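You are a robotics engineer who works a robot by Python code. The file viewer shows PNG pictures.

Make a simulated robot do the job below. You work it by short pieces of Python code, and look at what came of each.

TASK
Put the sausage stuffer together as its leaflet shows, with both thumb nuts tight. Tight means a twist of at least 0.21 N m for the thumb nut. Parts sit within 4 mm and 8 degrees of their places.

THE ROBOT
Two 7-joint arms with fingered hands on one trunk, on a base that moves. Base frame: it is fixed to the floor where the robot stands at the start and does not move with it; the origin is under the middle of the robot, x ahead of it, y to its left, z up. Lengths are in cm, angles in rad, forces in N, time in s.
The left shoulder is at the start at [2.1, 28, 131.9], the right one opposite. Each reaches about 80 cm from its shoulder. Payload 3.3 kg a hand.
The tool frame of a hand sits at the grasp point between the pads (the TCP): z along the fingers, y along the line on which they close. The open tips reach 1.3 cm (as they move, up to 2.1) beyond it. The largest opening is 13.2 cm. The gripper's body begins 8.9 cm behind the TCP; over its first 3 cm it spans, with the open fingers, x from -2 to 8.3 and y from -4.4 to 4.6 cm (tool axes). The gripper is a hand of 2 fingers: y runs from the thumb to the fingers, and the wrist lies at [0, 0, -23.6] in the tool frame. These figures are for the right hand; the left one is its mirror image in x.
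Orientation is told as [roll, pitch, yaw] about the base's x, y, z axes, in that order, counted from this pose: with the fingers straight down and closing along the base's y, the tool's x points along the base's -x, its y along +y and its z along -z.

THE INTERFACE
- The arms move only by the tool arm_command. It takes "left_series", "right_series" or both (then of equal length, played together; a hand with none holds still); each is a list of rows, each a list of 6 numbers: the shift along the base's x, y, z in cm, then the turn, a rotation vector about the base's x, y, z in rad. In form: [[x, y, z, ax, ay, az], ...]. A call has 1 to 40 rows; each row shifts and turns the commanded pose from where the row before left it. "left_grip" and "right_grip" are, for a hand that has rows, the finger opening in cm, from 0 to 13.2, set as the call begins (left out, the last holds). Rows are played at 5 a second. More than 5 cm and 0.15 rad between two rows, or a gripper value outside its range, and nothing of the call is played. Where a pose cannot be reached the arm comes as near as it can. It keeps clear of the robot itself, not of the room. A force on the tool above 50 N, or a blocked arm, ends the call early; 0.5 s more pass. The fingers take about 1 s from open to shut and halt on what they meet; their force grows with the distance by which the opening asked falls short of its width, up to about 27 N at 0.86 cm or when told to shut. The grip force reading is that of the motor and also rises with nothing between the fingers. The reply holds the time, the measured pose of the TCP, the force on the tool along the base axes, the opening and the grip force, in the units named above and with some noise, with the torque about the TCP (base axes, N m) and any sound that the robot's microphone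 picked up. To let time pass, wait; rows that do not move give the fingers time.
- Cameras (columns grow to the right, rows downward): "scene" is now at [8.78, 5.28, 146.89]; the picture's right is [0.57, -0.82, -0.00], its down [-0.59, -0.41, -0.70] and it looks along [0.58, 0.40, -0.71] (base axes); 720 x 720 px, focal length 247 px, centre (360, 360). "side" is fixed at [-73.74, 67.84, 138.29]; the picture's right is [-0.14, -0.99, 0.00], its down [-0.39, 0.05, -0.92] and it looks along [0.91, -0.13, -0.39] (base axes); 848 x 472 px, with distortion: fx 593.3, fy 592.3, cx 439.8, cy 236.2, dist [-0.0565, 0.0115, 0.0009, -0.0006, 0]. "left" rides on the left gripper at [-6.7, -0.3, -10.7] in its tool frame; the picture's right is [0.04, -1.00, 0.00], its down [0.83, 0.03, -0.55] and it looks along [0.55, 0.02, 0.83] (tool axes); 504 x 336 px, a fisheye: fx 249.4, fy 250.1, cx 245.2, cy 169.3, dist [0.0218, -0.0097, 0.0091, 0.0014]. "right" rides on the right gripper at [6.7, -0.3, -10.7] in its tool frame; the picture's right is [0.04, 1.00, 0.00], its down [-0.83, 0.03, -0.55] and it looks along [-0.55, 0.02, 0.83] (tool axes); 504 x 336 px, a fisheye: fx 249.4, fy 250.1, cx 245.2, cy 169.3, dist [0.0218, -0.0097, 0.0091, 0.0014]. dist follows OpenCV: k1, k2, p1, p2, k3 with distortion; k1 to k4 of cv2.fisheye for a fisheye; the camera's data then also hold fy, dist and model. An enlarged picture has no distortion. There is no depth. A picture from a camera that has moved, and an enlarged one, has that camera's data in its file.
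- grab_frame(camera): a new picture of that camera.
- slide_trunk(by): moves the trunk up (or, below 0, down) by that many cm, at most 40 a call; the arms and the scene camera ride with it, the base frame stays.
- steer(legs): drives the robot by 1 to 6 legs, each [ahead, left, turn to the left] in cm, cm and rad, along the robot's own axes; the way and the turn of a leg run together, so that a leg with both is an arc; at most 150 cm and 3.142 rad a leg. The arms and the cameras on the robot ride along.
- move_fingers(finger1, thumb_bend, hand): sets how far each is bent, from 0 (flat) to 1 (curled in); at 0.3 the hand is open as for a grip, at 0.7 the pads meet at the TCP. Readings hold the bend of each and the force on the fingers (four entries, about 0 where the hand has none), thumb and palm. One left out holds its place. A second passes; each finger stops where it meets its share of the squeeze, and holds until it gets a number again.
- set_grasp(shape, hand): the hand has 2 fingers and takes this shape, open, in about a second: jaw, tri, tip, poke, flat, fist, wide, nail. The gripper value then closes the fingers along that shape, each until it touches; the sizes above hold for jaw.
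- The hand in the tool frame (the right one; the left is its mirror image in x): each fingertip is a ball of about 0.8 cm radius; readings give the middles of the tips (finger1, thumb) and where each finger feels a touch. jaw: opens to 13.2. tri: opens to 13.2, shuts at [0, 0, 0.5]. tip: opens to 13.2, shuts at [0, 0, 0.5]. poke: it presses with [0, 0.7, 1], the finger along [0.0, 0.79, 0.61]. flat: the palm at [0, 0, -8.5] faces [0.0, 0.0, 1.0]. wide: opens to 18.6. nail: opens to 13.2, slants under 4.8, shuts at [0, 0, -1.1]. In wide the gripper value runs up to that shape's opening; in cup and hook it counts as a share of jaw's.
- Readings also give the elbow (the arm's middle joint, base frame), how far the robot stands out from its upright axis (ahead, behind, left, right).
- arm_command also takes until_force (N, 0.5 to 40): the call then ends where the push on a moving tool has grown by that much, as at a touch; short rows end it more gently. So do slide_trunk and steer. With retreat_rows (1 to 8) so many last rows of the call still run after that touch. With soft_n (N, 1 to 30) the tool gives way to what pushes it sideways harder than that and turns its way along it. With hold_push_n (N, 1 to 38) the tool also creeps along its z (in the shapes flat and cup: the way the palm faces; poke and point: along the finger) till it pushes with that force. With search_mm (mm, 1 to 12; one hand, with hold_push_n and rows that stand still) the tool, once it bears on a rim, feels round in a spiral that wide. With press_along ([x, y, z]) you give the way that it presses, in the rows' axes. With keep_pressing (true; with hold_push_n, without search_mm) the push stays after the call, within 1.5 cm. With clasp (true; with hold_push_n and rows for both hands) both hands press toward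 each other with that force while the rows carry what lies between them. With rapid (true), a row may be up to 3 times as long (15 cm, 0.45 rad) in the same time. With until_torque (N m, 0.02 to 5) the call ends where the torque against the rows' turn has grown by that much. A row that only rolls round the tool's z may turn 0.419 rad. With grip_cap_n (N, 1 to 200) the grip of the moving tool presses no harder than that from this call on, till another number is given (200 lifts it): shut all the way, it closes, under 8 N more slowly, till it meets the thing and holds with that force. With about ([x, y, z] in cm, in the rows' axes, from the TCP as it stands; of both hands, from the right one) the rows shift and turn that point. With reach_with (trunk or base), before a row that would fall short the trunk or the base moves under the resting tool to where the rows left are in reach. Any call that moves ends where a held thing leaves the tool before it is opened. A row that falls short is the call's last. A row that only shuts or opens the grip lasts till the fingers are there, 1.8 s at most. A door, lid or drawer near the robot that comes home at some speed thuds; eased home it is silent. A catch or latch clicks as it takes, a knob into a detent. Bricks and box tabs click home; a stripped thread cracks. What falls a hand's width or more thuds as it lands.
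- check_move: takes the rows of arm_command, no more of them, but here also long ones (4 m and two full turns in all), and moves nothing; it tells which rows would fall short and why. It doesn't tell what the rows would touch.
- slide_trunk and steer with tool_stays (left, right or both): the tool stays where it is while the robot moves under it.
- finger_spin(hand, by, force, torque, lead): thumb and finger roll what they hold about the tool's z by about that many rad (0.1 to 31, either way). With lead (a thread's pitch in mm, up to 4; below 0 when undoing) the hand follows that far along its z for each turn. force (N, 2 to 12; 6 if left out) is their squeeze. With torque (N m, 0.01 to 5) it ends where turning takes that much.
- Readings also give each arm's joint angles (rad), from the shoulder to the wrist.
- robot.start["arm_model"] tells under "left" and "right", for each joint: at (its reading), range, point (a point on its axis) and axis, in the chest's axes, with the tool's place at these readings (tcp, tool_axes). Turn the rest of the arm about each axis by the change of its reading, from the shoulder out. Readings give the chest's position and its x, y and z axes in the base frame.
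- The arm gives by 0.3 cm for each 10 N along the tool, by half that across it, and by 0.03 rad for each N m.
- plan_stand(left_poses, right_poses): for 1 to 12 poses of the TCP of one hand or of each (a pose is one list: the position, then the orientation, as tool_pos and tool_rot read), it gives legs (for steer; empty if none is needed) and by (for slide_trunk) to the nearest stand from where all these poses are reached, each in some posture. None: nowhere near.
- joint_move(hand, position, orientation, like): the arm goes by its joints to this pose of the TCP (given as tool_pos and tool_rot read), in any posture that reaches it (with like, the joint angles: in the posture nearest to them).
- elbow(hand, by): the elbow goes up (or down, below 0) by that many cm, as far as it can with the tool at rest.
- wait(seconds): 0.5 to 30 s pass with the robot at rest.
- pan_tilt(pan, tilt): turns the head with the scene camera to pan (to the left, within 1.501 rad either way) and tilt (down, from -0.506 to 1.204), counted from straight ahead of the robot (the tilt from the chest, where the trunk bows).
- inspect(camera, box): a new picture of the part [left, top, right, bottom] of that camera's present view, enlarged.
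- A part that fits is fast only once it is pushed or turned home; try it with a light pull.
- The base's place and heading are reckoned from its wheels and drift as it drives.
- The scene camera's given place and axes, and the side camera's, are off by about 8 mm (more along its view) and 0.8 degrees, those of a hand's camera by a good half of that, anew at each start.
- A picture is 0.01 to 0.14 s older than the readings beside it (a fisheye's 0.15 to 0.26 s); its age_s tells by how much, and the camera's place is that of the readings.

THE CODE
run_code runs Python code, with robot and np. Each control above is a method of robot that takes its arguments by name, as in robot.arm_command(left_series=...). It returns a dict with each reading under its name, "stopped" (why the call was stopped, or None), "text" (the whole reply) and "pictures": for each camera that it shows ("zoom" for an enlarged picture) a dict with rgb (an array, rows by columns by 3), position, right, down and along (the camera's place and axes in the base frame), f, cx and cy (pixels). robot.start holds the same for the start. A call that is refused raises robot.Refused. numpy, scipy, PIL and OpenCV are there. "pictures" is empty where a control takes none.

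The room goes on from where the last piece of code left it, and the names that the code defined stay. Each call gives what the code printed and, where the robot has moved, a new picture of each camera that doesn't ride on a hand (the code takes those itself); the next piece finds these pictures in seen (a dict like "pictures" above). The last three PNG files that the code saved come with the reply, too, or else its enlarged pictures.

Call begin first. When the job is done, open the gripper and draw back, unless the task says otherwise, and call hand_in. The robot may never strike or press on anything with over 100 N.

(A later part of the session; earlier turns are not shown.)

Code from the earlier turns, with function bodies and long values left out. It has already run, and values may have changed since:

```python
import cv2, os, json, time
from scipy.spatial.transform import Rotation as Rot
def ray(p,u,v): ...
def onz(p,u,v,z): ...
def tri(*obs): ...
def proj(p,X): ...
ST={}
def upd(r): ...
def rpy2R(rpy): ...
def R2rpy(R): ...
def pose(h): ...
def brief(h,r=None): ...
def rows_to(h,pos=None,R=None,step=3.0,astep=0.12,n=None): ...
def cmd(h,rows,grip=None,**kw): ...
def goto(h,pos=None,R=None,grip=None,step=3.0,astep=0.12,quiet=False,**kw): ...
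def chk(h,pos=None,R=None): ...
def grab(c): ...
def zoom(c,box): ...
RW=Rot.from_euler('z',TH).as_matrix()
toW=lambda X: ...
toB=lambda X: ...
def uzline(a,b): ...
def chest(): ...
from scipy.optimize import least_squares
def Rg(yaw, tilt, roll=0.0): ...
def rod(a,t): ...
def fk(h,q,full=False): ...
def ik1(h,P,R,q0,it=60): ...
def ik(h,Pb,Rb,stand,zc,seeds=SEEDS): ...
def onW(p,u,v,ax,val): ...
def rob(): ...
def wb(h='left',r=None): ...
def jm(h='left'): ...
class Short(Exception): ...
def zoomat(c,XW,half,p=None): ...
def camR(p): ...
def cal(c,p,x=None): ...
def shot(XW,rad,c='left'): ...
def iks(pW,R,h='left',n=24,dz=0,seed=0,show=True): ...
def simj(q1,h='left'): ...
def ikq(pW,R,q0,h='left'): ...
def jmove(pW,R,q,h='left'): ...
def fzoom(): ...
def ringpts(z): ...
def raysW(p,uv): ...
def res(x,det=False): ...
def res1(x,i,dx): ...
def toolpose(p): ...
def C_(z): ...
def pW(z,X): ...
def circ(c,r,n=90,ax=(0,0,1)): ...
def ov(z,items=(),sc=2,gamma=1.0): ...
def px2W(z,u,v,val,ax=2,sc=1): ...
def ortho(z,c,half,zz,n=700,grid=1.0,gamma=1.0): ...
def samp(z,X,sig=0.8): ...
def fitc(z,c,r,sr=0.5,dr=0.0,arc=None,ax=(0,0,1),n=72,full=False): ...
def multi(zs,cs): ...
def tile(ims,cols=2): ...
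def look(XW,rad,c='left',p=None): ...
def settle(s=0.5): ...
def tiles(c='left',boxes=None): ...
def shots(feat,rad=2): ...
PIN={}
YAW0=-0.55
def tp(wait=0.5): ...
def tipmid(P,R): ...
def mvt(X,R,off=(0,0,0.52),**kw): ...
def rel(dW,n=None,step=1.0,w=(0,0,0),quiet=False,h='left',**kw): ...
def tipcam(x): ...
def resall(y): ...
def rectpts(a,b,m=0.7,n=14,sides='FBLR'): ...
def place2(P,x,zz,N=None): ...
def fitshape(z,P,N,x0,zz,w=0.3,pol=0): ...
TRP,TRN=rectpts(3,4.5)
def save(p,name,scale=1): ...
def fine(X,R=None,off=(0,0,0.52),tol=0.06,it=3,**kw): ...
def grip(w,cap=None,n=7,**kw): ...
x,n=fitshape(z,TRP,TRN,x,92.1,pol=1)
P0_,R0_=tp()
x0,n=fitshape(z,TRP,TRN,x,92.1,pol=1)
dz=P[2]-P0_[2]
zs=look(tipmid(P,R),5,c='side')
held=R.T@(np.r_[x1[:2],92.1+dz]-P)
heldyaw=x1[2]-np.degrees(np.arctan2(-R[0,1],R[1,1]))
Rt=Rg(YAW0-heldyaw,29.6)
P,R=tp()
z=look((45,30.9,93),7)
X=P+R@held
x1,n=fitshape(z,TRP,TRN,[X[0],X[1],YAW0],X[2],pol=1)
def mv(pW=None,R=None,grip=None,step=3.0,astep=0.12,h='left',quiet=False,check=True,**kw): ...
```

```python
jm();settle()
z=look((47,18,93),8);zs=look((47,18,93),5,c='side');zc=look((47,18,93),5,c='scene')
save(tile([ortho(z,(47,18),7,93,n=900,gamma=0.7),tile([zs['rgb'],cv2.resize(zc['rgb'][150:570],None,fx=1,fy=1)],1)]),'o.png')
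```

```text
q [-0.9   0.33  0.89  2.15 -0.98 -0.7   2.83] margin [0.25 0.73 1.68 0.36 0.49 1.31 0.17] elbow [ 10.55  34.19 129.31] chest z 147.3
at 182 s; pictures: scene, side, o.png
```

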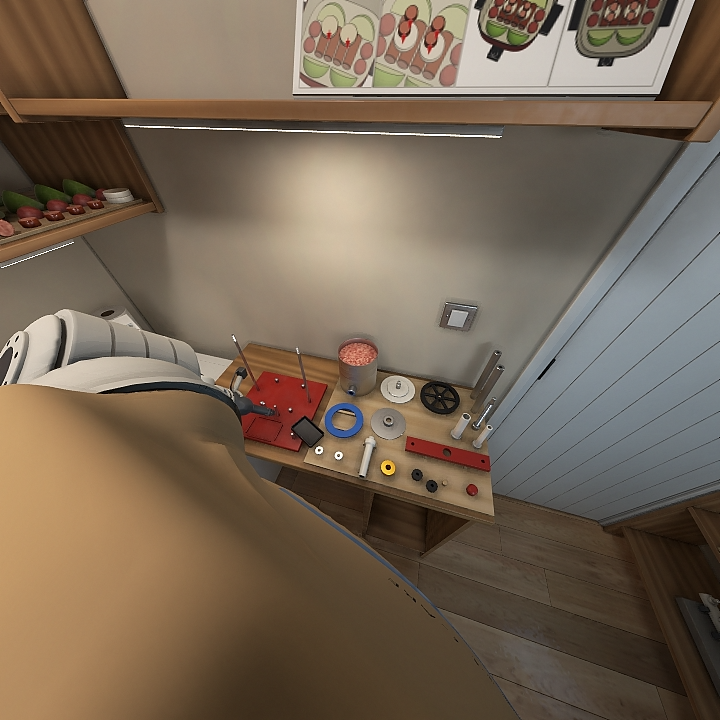

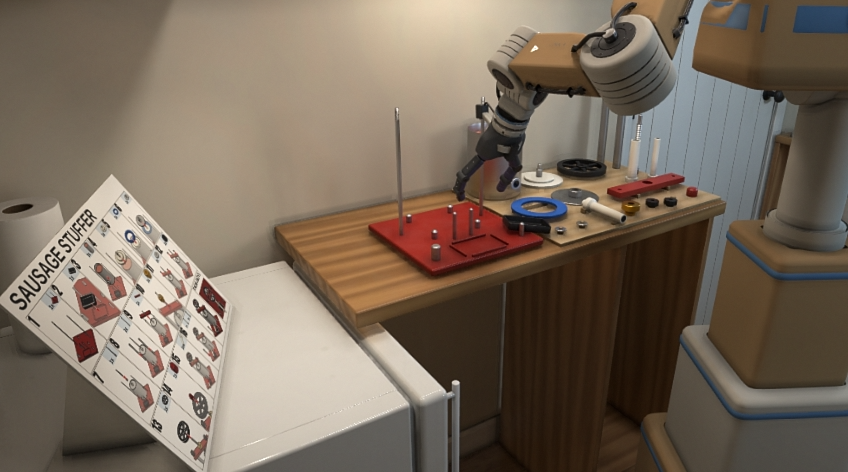

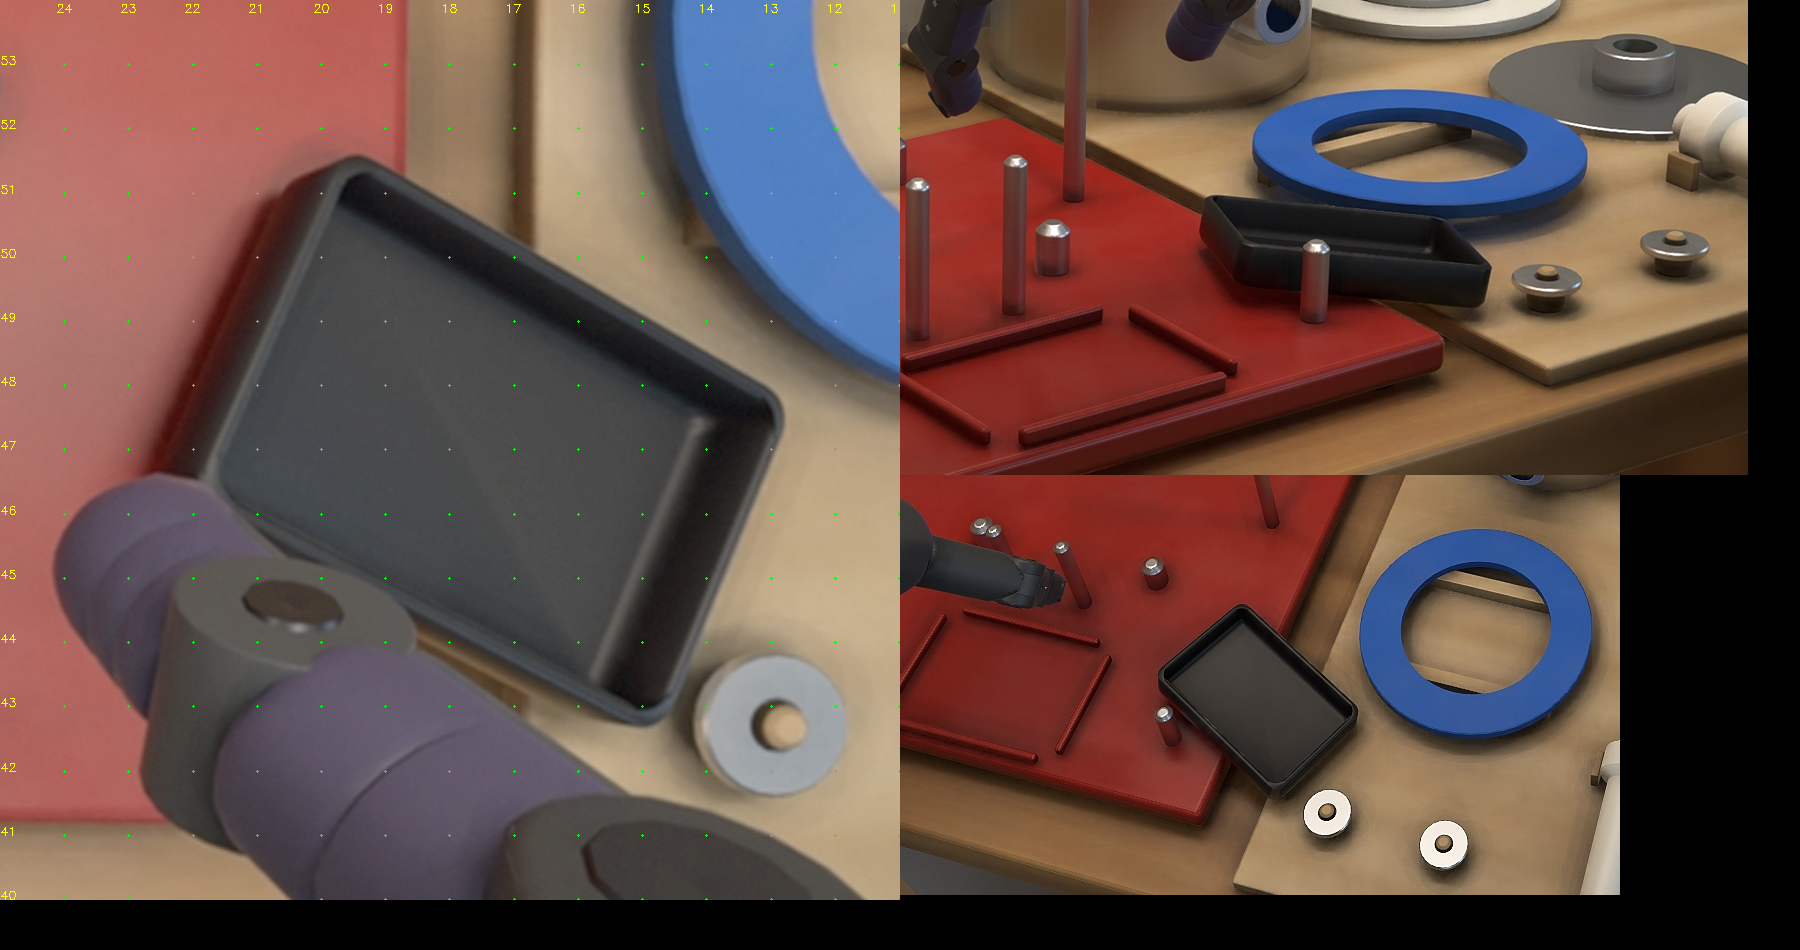

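```python
mv((46,27,103),Rg(-28,22),grip=10.2);jm()
mv((47,17.5,100),Rg(-28,18));jm();settle()
ta=look((47,17,92.5),7.5);save(ortho(ta,(47,16.5),7,92.5,n=1000,gamma=0.7),'o.png')
```

```text
t 183.1 W [ 45.82  26.89 103.22] roll,tilt,yaw [  0.11  21.83 -28.13] F [-0.3  0.1 -0.5] M [ 0.01 -0.   -0.02] w 10.06 gf 0.0 stop: None
q [-0.85  0.56  0.87  2.06 -1.23 -0.51  2.69] margin [0.3  0.97 1.69 0.45 0.24 1.5  0.31] elbow [ 16.41  37.64 130.59] chest z 147.4
t 184.5 W [ 46.84  17.59 100.12] roll,tilt,yaw [  0.23  18.05 -27.85] F [-1.   0.1  0. ] M [-0.01  0.04 -0.03] w 10.06 gf 0.1 stop: None
q [-0.56  0.66  0.44  2.09 -1.26 -0.8   2.99] margin [0.59 1.06 2.13 0.42 0.2  1.21 0.01] elbow [ 22.53  35.18 127.19] chest z 147.2
at 185 s; pictures: scene, side, o.png
```

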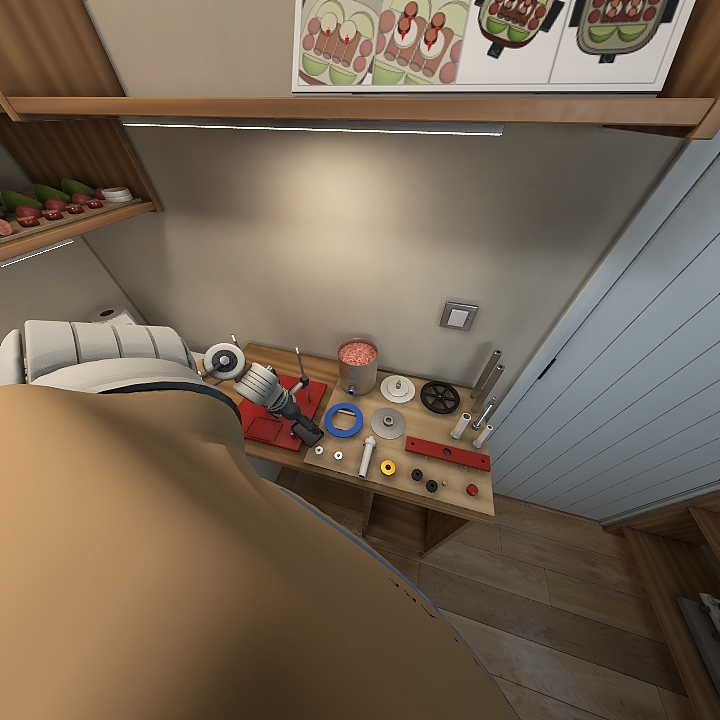

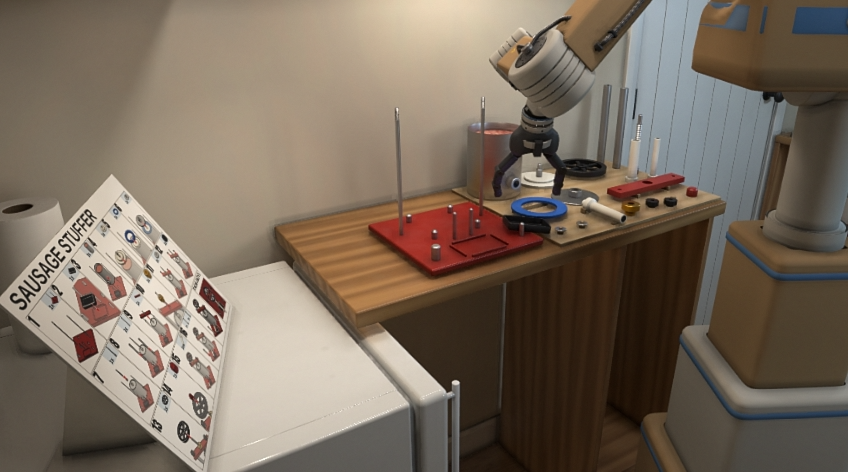

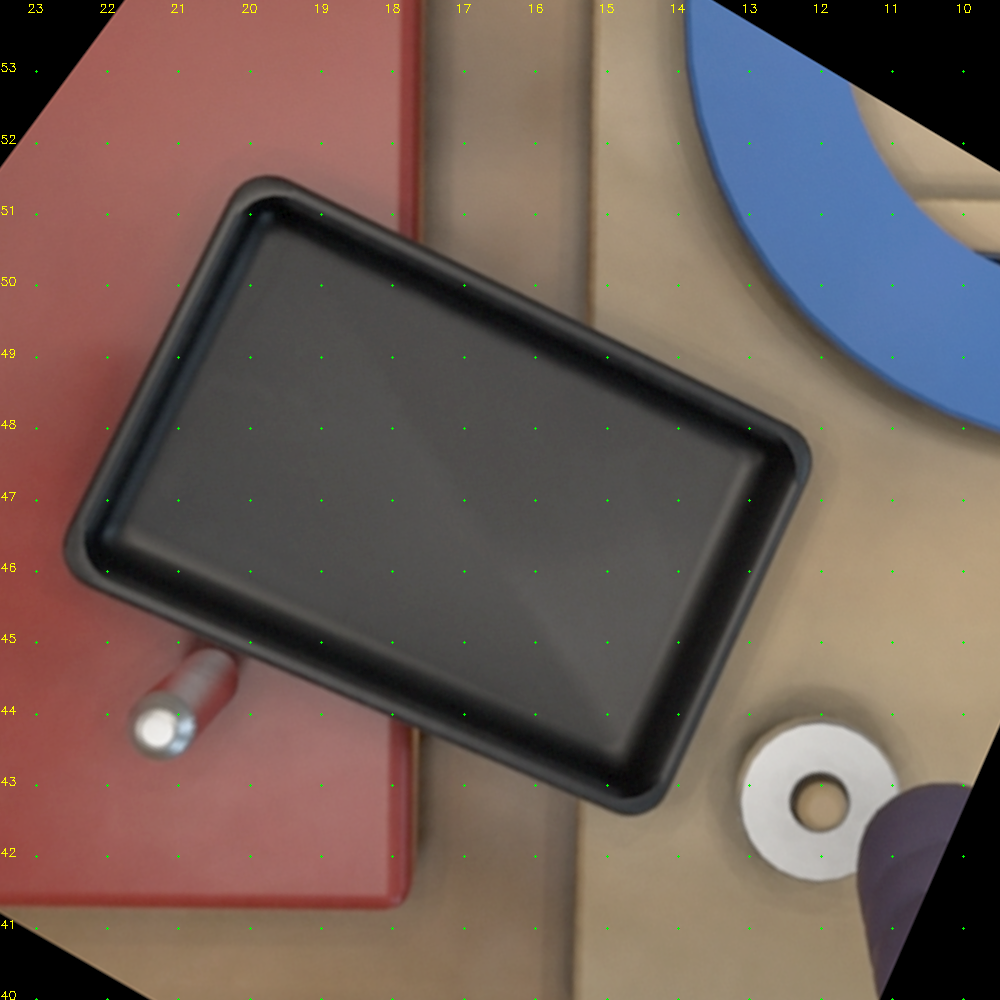

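```python
r=upd(robot.elbow(hand='left',by=-6));wb();jm()
Rx=lambda a:RW@Rot.from_euler('x',a,degrees=True).as_matrix()@RW.T
def chkpath(ps,h='left'):
    p,R=pose(h);rows=[]
    for X,Rn in ps:
        X=toB(X);rows.append(list(map(float,np.r_[X-p,Rot.from_matrix(Rn@R.T).as_rotvec()])));p,R=X,Rn
    t=robot.check_move(**{h+'_series':rows})['text'].split('\n')[0];print(t);return 'every row' in t
Rgr=Rx(6)@Rg(-26,18)
chkpath([((47.6,17,96),Rgr),((47.6,17,92.8),Rgr),((47.6,17,96.5),Rg(-26,18)),((45.5,24,96.5),Rg(-10,18)),((45.5,31,96),Rg(0,18)),((45.5,31,93),Rg(0,18))])
```

```text
t 186.0 W [46.91 17.49 99.87] roll,tilt,yaw [  0.    18.16 -27.96] F [-0.  -0.3 -0.1] M [-0.01 -0.02  0.  ] w 10.06 gf 0.0 stop: None
q [-0.49  0.51  0.55  2.07 -1.41 -0.85  2.92] margin [0.66 0.91 2.02 0.44 0.05 1.16 0.09] elbow [ 21.03  32.41 124.7 ] chest z 147.28
every row is in reach
at 186 s; pictures: scene, side
```

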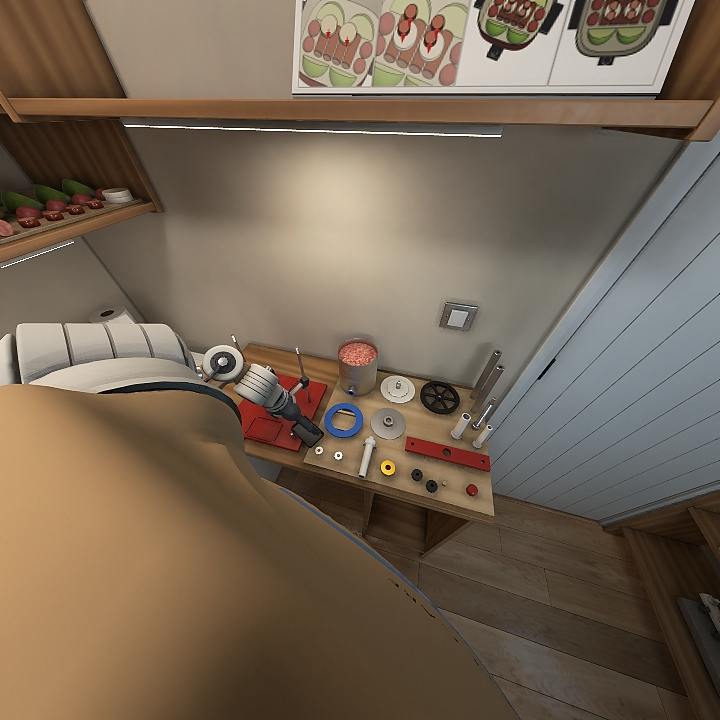

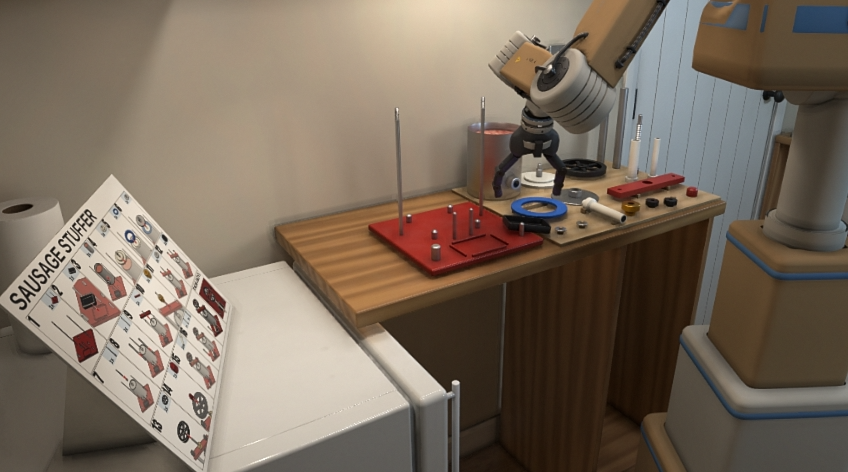

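```python
mvt((47.65,17.05,95),Rgr,step=1.5)
P,R=fine((47.65,17.05,94.2),Rgr);print(tipmid(P,R))
r=rel((0,0,-2.3),step=0.2,until_force=1.5)
P,R=tp();print(tipmid(P,R),ST['left_finger forces'])
z=look(tipmid(P,R),7.5);zs=look((47,18,93),5,c='side')
save(tile([ov(z,[],gamma=0.7),zs['rgb']]),'o.png')
```

```text
t 186.9 W [47.5  17.08 95.53] roll,tilt,yaw [  5.61  15.13 -27.39] F [ 0.  -0.4  0.4] M [-0.02  0.01  0.03] w 10.06 gf 0.1 stop: None
[47.82 17.16 94.31]
t 193.2 W [47.56 17.06 92.75] roll,tilt,yaw [  5.79  15.07 -27.96] F [ 1.  -0.5  0. ] M [-0.05  0.02 -0.05] w 10.06 gf 0.0 stop: stopped in row 12 (left hand): the force on the tool changed by as much as was asked; the commanded pose now lies on the row's line, as far along as the tool got
[47.74 17.09 92.37] [0.0, 0.0, 0.0, 0.0, 0.7, 0.0]
at 194 s; pictures: scene, side, o.png
```

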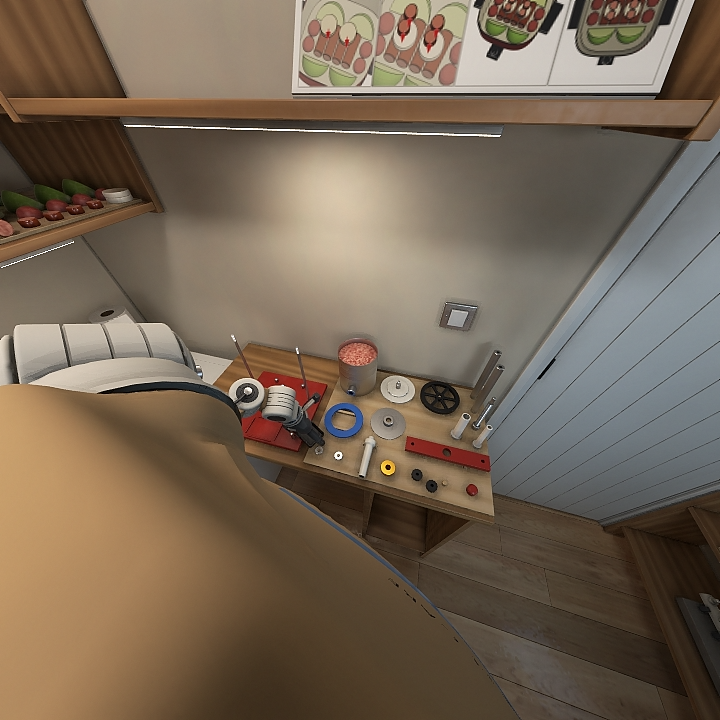

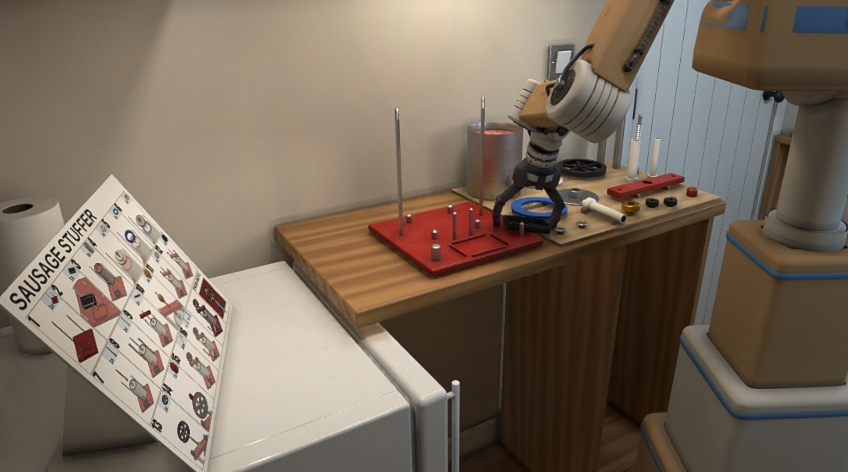

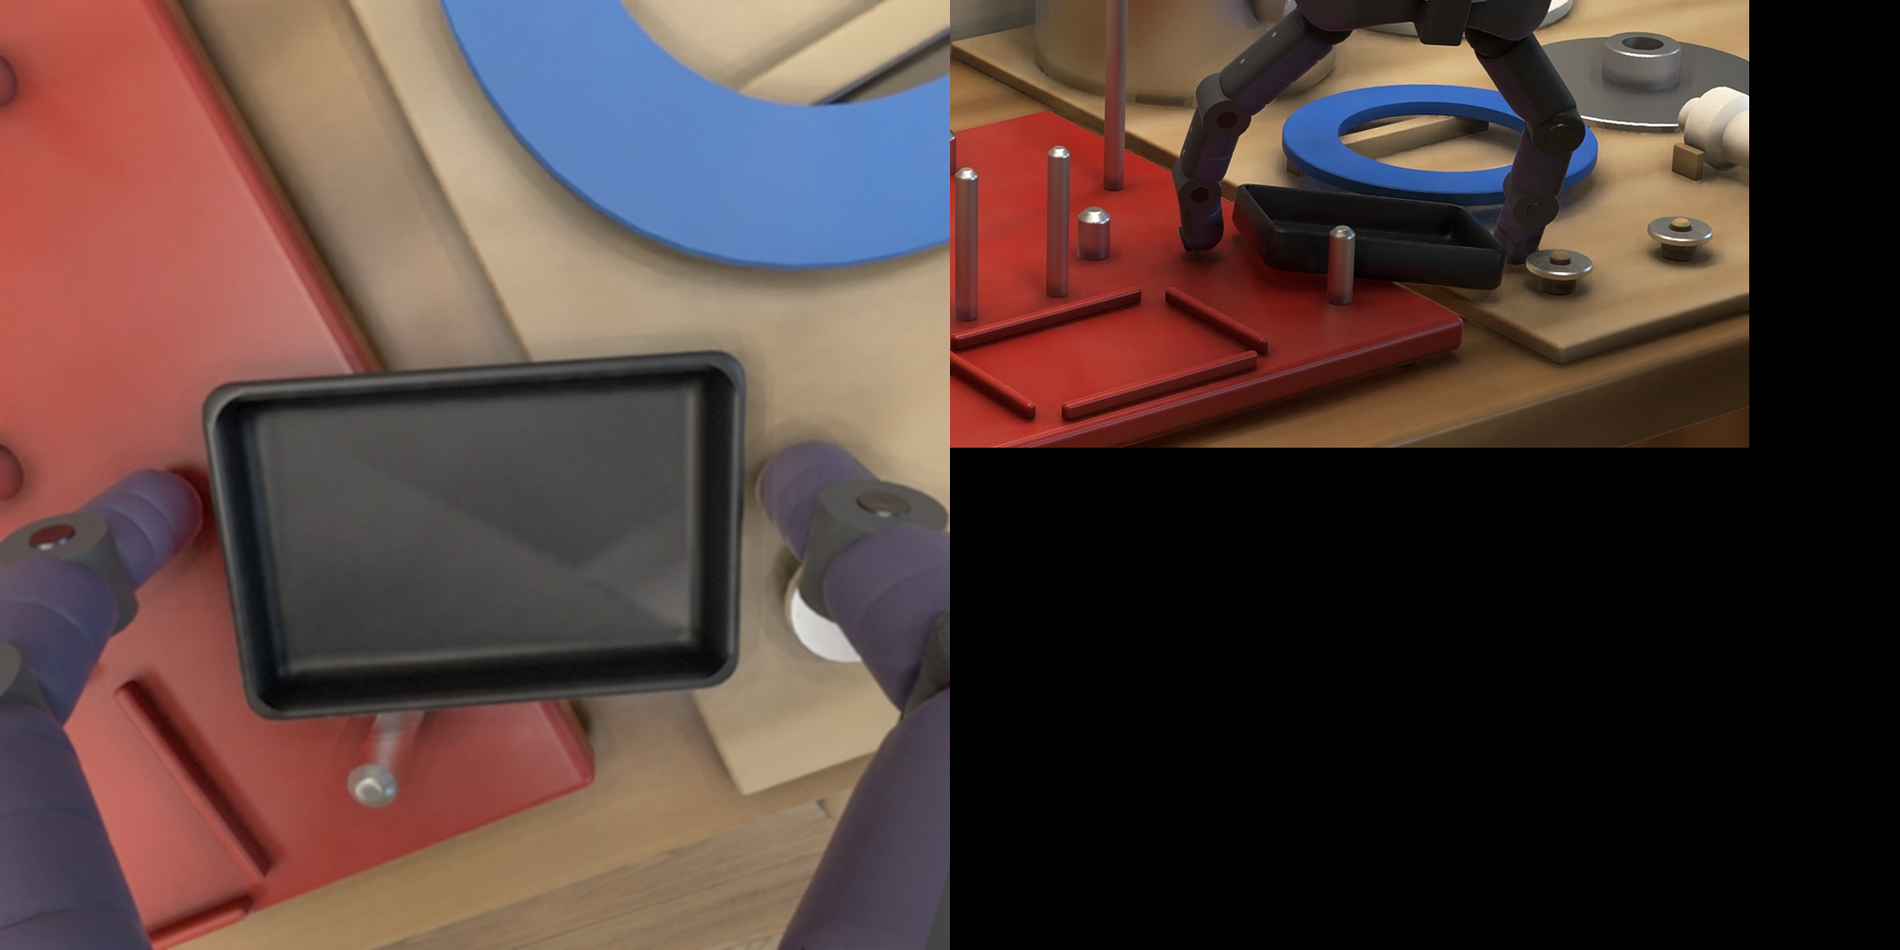

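```python
grip(7.5,6,n=10)
rel((0,0,0.7),step=0.2)
H=[]
for i in range(4):
    P,R=tp(0.5 if i==0 else 4);z=look(P+R@[0,0,0.5],7.5);zs=look((47,17,93),4,c='side');H.append((z,zs))
    print(ST['t'],ST['left_width'],ST['left_grasp_force'],ST['left_finger forces'],ST['left_fingertips'],[ (k,ST[k]) for k in ST if 'touch' in k and 'left' in k])
save(tile([tile([ov(H[i][0],[],1,0.7) for i in(0,3)],1),tile([H[i][1]['rgb'] for i in (0,3)],1)]),'o.png')
```

```text
t 196.3 W [47.59 17.14 92.86] roll,tilt,yaw [  5.96  15.01 -28.02] F [-0.7  1.   0.2] M [-0.03  0.03 -0.01] w 8.45 gf 6.4 stop: None
  fingers [6.1, 0.0, 0.0, 0.1, 6.1, 0.0] [[-0.04, 4.89, 0.53], [0.04, -5.29, 0.53]]
t 197.4 W [47.56 17.16 93.55] roll,tilt,yaw [  5.96  15.01 -28.02] F [-0.3  0.5 -1. ] M [ 0.03 -0.    0.01] w 8.45 gf 6.3 stop: None
197.9 8.45 6.5 [6.2, 0.0, 0.0, 0.0, 6.2, 0.1] [[-0.04, 4.89, 0.53], [0.04, -5.29, 0.53]] [('left_touch', [[0.03, 4.39, 0.64], [-0.01, -4.64, 0.24]])]
201.9 8.45 5.3 [6.0, 0.0, 0.1, 0.0, 6.0, 0.0] [[-0.04, 4.89, 0.53], [0.04, -5.29, 0.53]] [('left_touch', [[0.12, 4.41, 0.55], [0.04, -4.7, 0.15]])]
205.9 8.45 6.0 [6.0, 0.0, 0.1, 0.0, 6.0, 0.0] [[-0.04, 4.89, 0.53], [0.04, -5.29, 0.53]] [('left_touch', [[-0.05, 4.45, 0.57], [-0.05, -4.71, 0.23]])]
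209.9 8.45 5.7 [6.1, 0.1, 0.0, 0.0, 6.1, 0.1] [[-0.04, 4.89, 0.53], [0.04, -5.29, 0.53]] [('left_touch', [[0.01, 4.39, 0.65], [0.0, -4.73, 0.17]])]
at 210 s; pictures: scene, side, o.png
```

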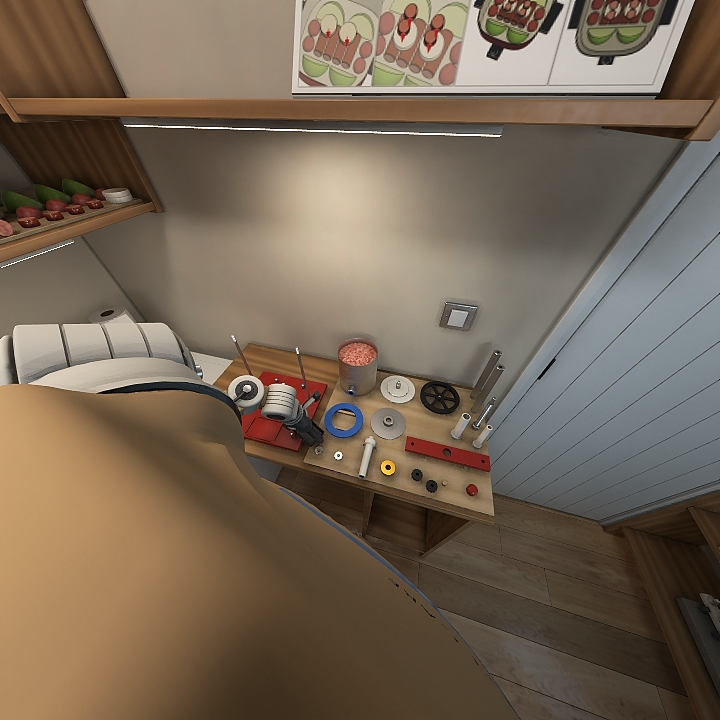

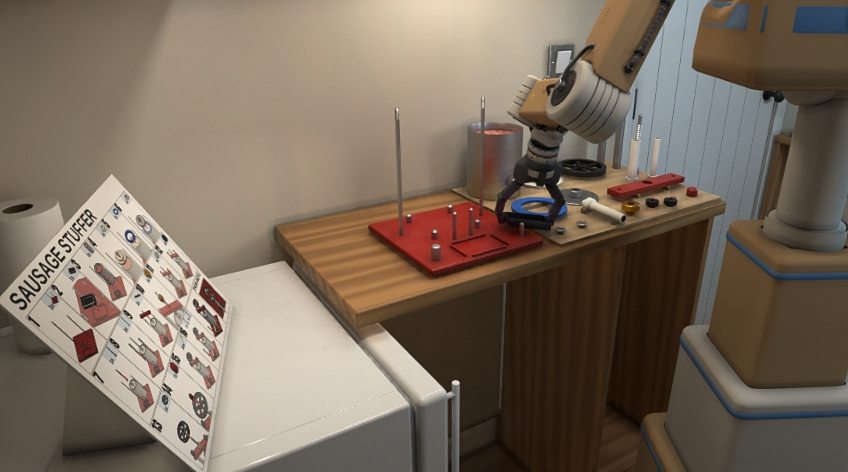

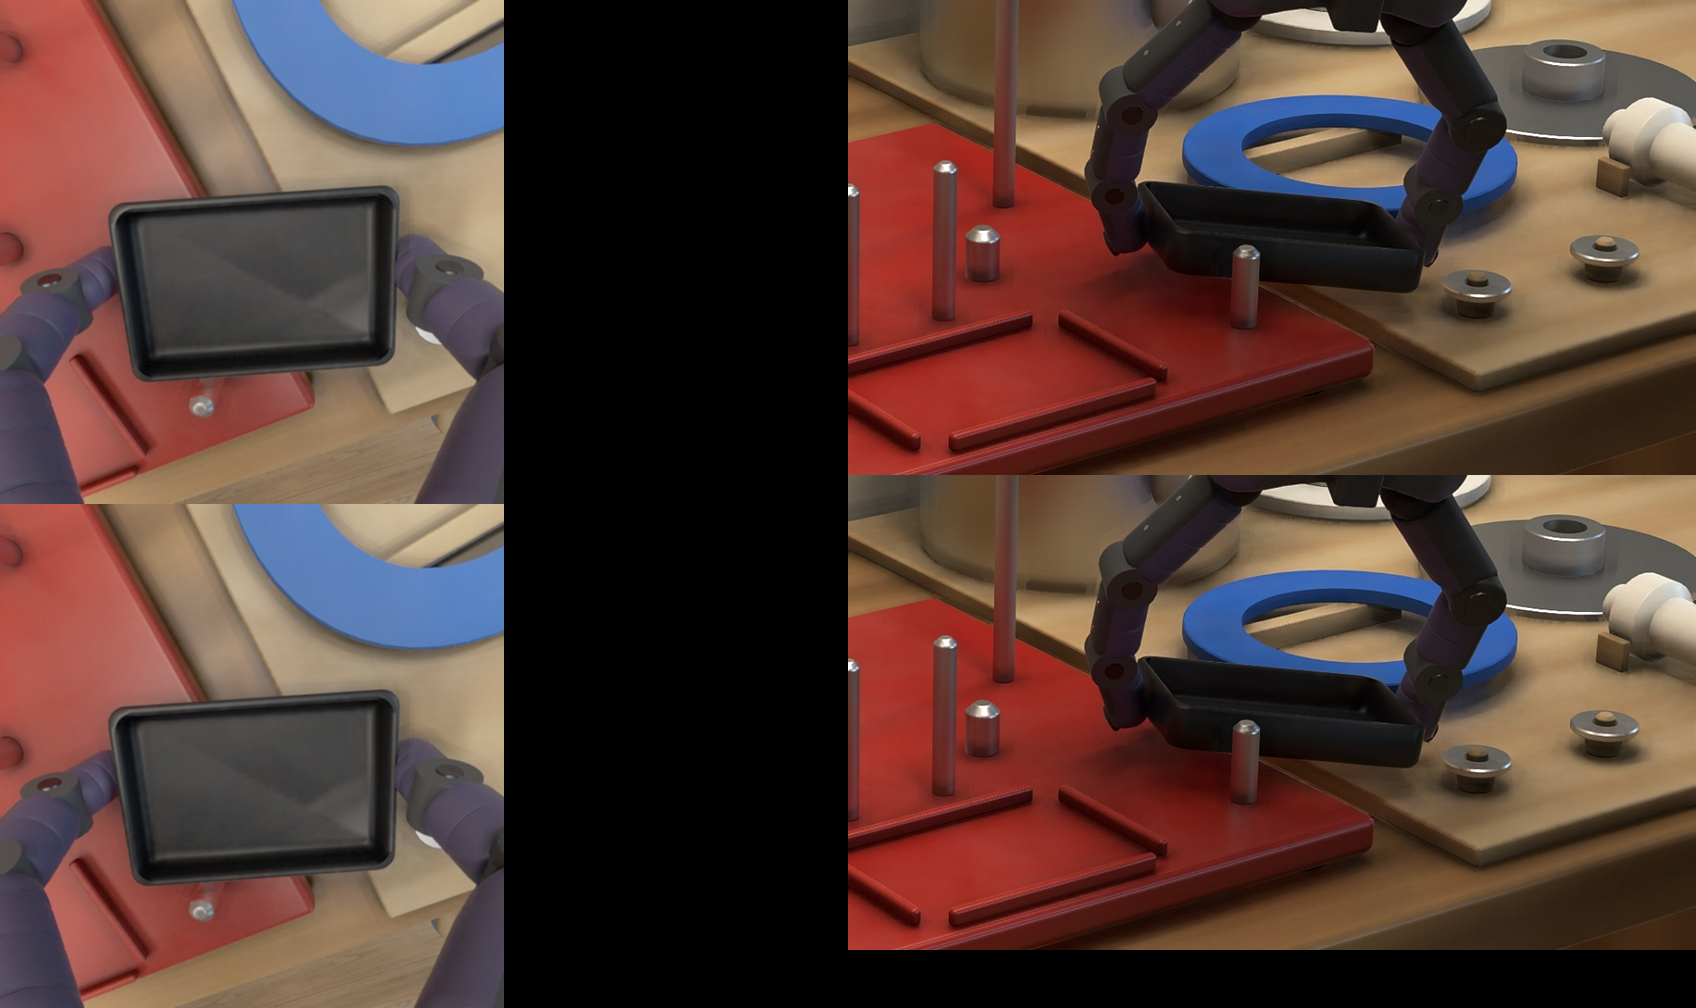

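```python
def fit6(z,Pl,Nl,X0,R0_,w=0.3,pol=0,free=(0,1,2,3,4,5),mask=None):
    "local 3D edge points Pl with normals Nl; pose X0,R0_ (W)"
    X0=np.array(X0,float);Rc=np.array(R0_);pix=np.linalg.norm(toB(X0)-z['position'])/z['f'];free=list(free)
    for ww in (w,max(3*pix,w/2.5),3*pix):
        X=X0+Pl@Rc.T;NN=Nl@Rc.T;s_=np.linspace(-ww,ww,41);Y=X[:,None]+NN[:,None]*s_[None,:,None]
        A,ok=samp(z,Y+NN[:,None]*pix);B,_=samp(z,Y-NN[:,None]*pix)
        G=(np.linalg.norm(A-B,axis=-1) if pol==0 else pol*(A-B).sum(-1))*ok
        i=G.argmax(1);good=(i>0)&(i<40)&(G.max(1)>0.2);E=pW(z,Y[np.arange(len(X)),i])
        T=pW(z,X+np.cross(NN,[0,0,1]@Rc.T)*0.05)-pW(z,X);n2=np.c_[T[:,1],-T[:,0]];n2/=np.linalg.norm(n2,axis=1)[:,None]
        def un(y):
            x=np.zeros(6);x[free]=y;return X0+x[:3],Rot.from_rotvec(x[3:]).as_matrix()@Rc
        def f(y):
            a,b=un(y);return ((pW(z,a+Pl@b.T)-E)*n2).sum(1)[good]
        t=least_squares(f,np.zeros(len(free)),loss='cauchy',f_scale=0.8,diff_step=None);X0,Rc=un(t.x)
    return X0,Rc,int((np.abs(t.fun)<1.2).sum())
eul=lambda R:Rot.from_matrix(R).as_euler('xyz',degrees=True)
E2R=lambda *e:Rot.from_euler('xyz',e,degrees=True).as_matrix()
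TP3=np.c_[TRP,np.zeros(len(TRP))];TN3=np.c_[TRN,np.zeros(len(TRP))]
z=H[-1][0];X,Ro,n=fit6(z,TP3,TN3,(47.05,17.3,93.6),E2R(7.8,0,0)@E2R(0,0,-26),w=0.4,pol=1);print(X,eul(Ro),n)
hX=R.T@(X-P);hR=R.T@Ro;print(hX)
def put(X,Ro,**kw):
    Rt=np.array(Ro)@hR.T;return mv(np.array(X,float)-Rt@hX,RW@Rt,**kw)
save(ov(z,[X+TP3@Ro.T],gamma=0.7),'o.png')
rel((0.2,0,2.6),step=0.4);print(ST['left_touch'])
put((46,21,96.6),E2R(0,0,-12),step=0.5,astep=0.025);print(ST['left_touch'],ST['left_fingertips']);jm()
put((44.9,28,96.6),E2R(0,0,YAW0),step=0.5,astep=0.025);print(ST['left_touch'],ST['left_fingertips']);jm()
put((44.85,30.9,94.5),E2R(0,0,YAW0),step=0.5,astep=0.025);print(ST['left_touch'],ST['left_fingertips']);jm()
P,R=tp();z=look(P+R@hX,7.5);X,Ro,n=fit6(z,TP3,TN3,P+R@hX,R@hR,w=0.3,pol=1);print(X,eul(Ro),n,R.T@(X-P))
save(ov(z,[X+TP3@Ro.T],gamma=0.7),'o2.png')
```

```text
[47.08 17.14 93.17] [  9.07   5.04 -24.95] 49
[ 0.53 -0.16  0.12]
t 211.8 W [47.77 17.1  96.08] roll,tilt,yaw [  5.96  15.01 -28.07] F [-0.1 -0.7 -0.5] M [-0.05  0.02  0.  ] w 8.45 gf 6.2 stop: None
[[0.01, 4.36, 0.57], [0.08, -4.66, 0.13]]
t 214.5 W [46.67 21.23 96.84] roll,tilt,yaw [ -3.38  20.28 -11.92] F [-0.3 -0.7 -0.1] M [-0.01 -0.01  0.02] w 8.45 gf 6.0 stop: None
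[[0.04, 4.39, 0.67], [0.09, -4.71, 0.23]] [[-0.04, 4.89, 0.53], [0.04, -5.29, 0.53]]
q [-0.6   0.37  0.64  1.96 -1.11 -0.82  2.72] margin [0.55 0.78 1.92 0.55 0.36 1.19 0.28] elbow [ 16.34  31.28 124.29] chest z 147.26
t 217.8 W [45.27 28.03 96.99] roll,tilt,yaw [-3.9  20.17  0.06] F [-0.8 -0.1  0.5] M [-0.   -0.01 -0.01] w 8.45 gf 6.3 stop: None
[[0.01, 4.31, 0.58], [0.02, -4.69, 0.18]] [[-0.04, 4.89, 0.53], [0.04, -5.29, 0.53]]
q [-0.7   0.34  0.8   1.91 -1.07 -0.73  2.76] margin [0.45 0.74 1.76 0.61 0.39 1.28 0.25] elbow [ 13.87  32.27 125.76] chest z 147.26
t 219.7 W [45.48 31.12 94.82] roll,tilt,yaw [-3.21 20.34 -0.06] F [-0.1  0.   0.1] M [ 0.02 -0.02  0.02] w 8.45 gf 6.1 stop: None
[[-0.03, 4.43, 0.51], [0.01, -4.7, 0.23]] [[-0.04, 4.89, 0.53], [0.04, -5.29, 0.53]]
q [-0.7   0.35  0.81  1.76 -0.97 -0.66  2.59] margin [0.45 0.75 1.75 0.76 0.5  1.35 0.41] elbow [ 13.73  32.52 125.87] chest z 147.26
[44.66 30.82 94.35] [ 1.36  0.22 -0.87] 45 [ 0.8  -0.23  0.15]
at 220 s; pictures: scene, side, o.png, o2.png
```

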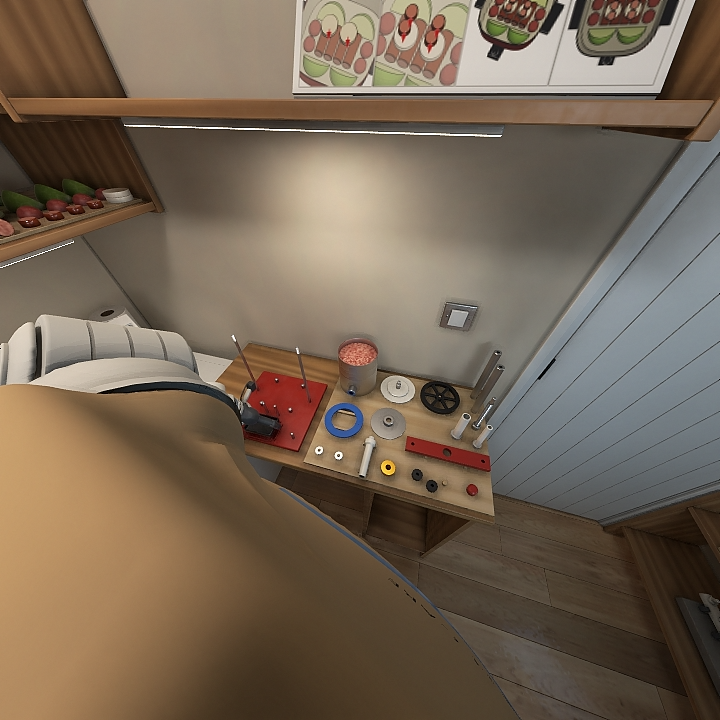

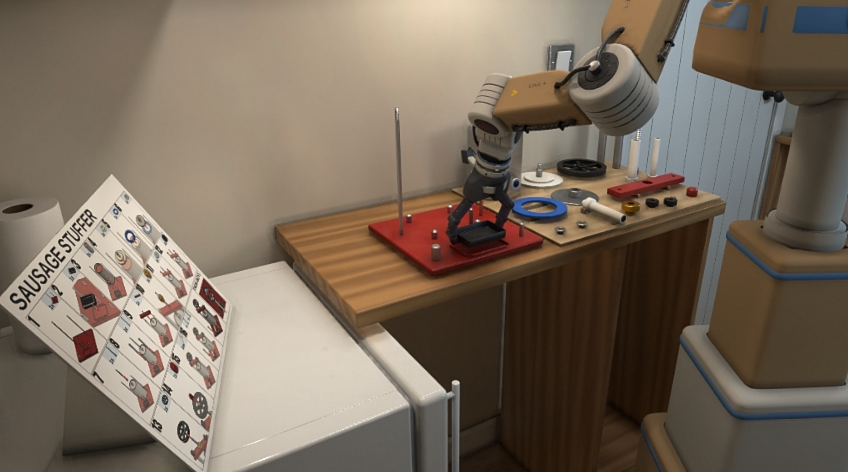

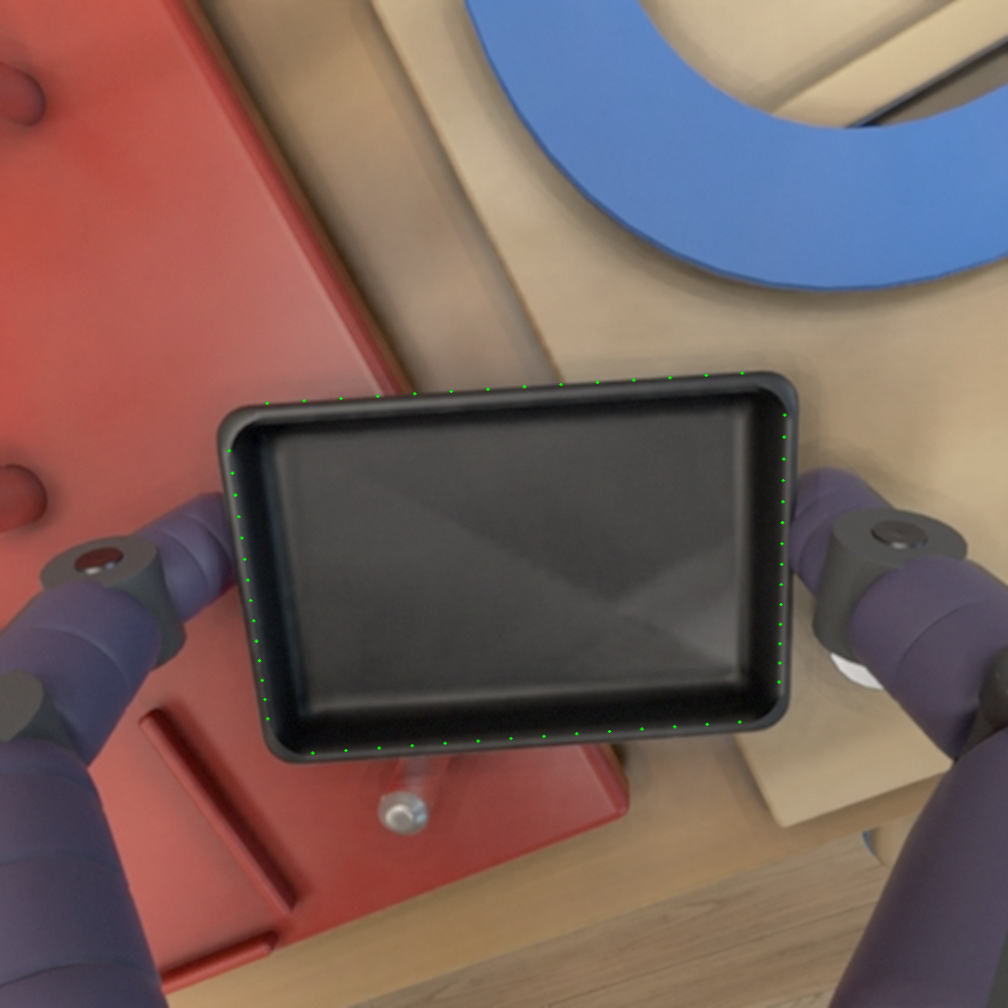

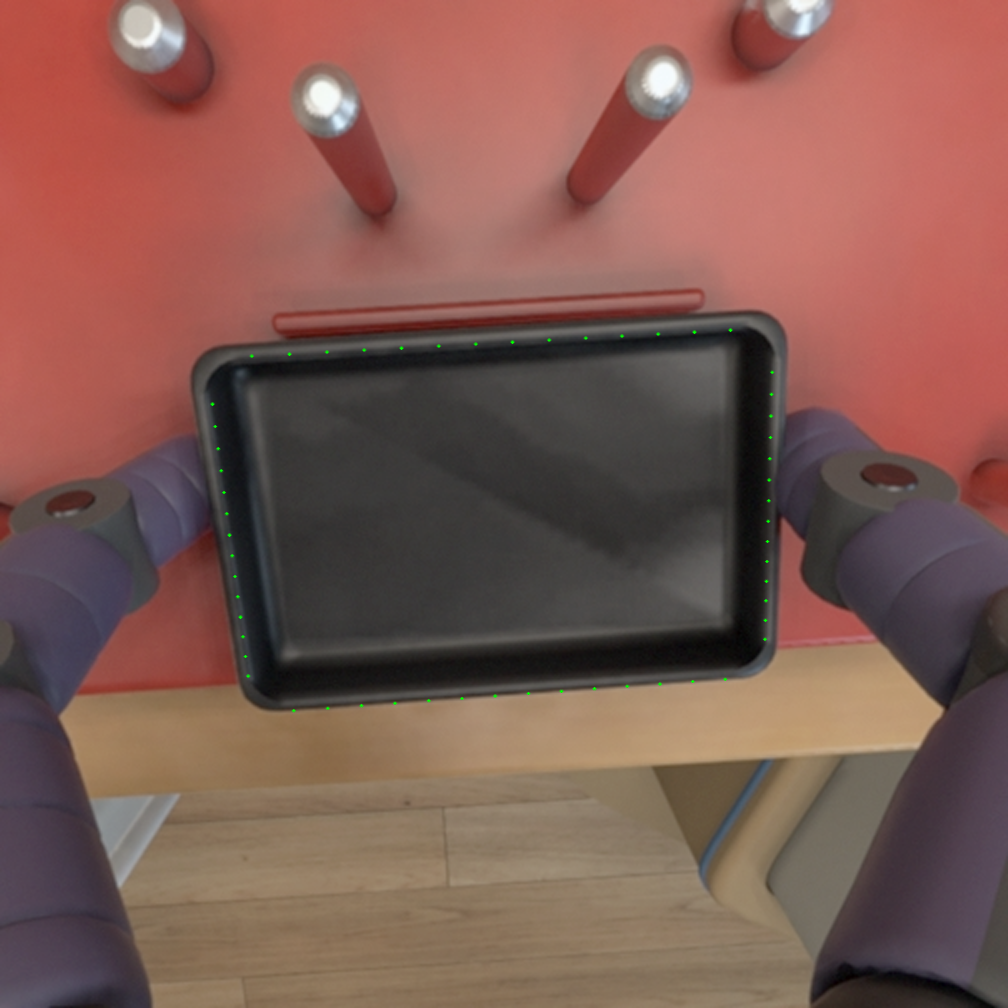

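```python
def trayfit(z,X,Ro):
    best=None
    for d in (0.3,0.6):
        o=toW(C_(z)['position']);X1=X+(o-X)/np.linalg.norm(o-X)*d
        t=fit6(z,TP3,TN3,X1,Ro,w=0.22,pol=1)
        if best is None or t[2]>best[2]:best=t
    return best
X,Ro,n=trayfit(z,X+[0.1,0,0],E2R(0,0,-0.8));print(X,eul(Ro),n)
hX=R.T@(X-P);hR=R.T@Ro;print(hX)
def pinoff(z,keys):
    d=[]
    for k in keys:
        c_,r_,n_=fitc(z,PIN[k],{'p':0.6,'t':0.4,'g':0.85 if k=='gL' else 0.45}[k[0]],sr=0.4);d.append(c_-PIN[k]);print('   ',k,c_-PIN[k],n_)
    return np.mean(d,0)
off=pinoff(z,['tL','tR'])
zs=look((45,31,93),4,c='side')
save(tile([ov(z,[X+TP3@Ro.T,circ(PIN['tL']+off,0.4,30)],gamma=0.7),zs['rgb']]),'o2.png')
```

```text
[44.73 30.94 94.42] [-4.99  2.1   1.71] 40
[ 0.71 -0.12  0.11]
    tL [ 0.07 -0.14  0.  ] 56
    tR [ 0.06 -0.14  0.  ] 46
at 220 s; pictures: o2.png
```

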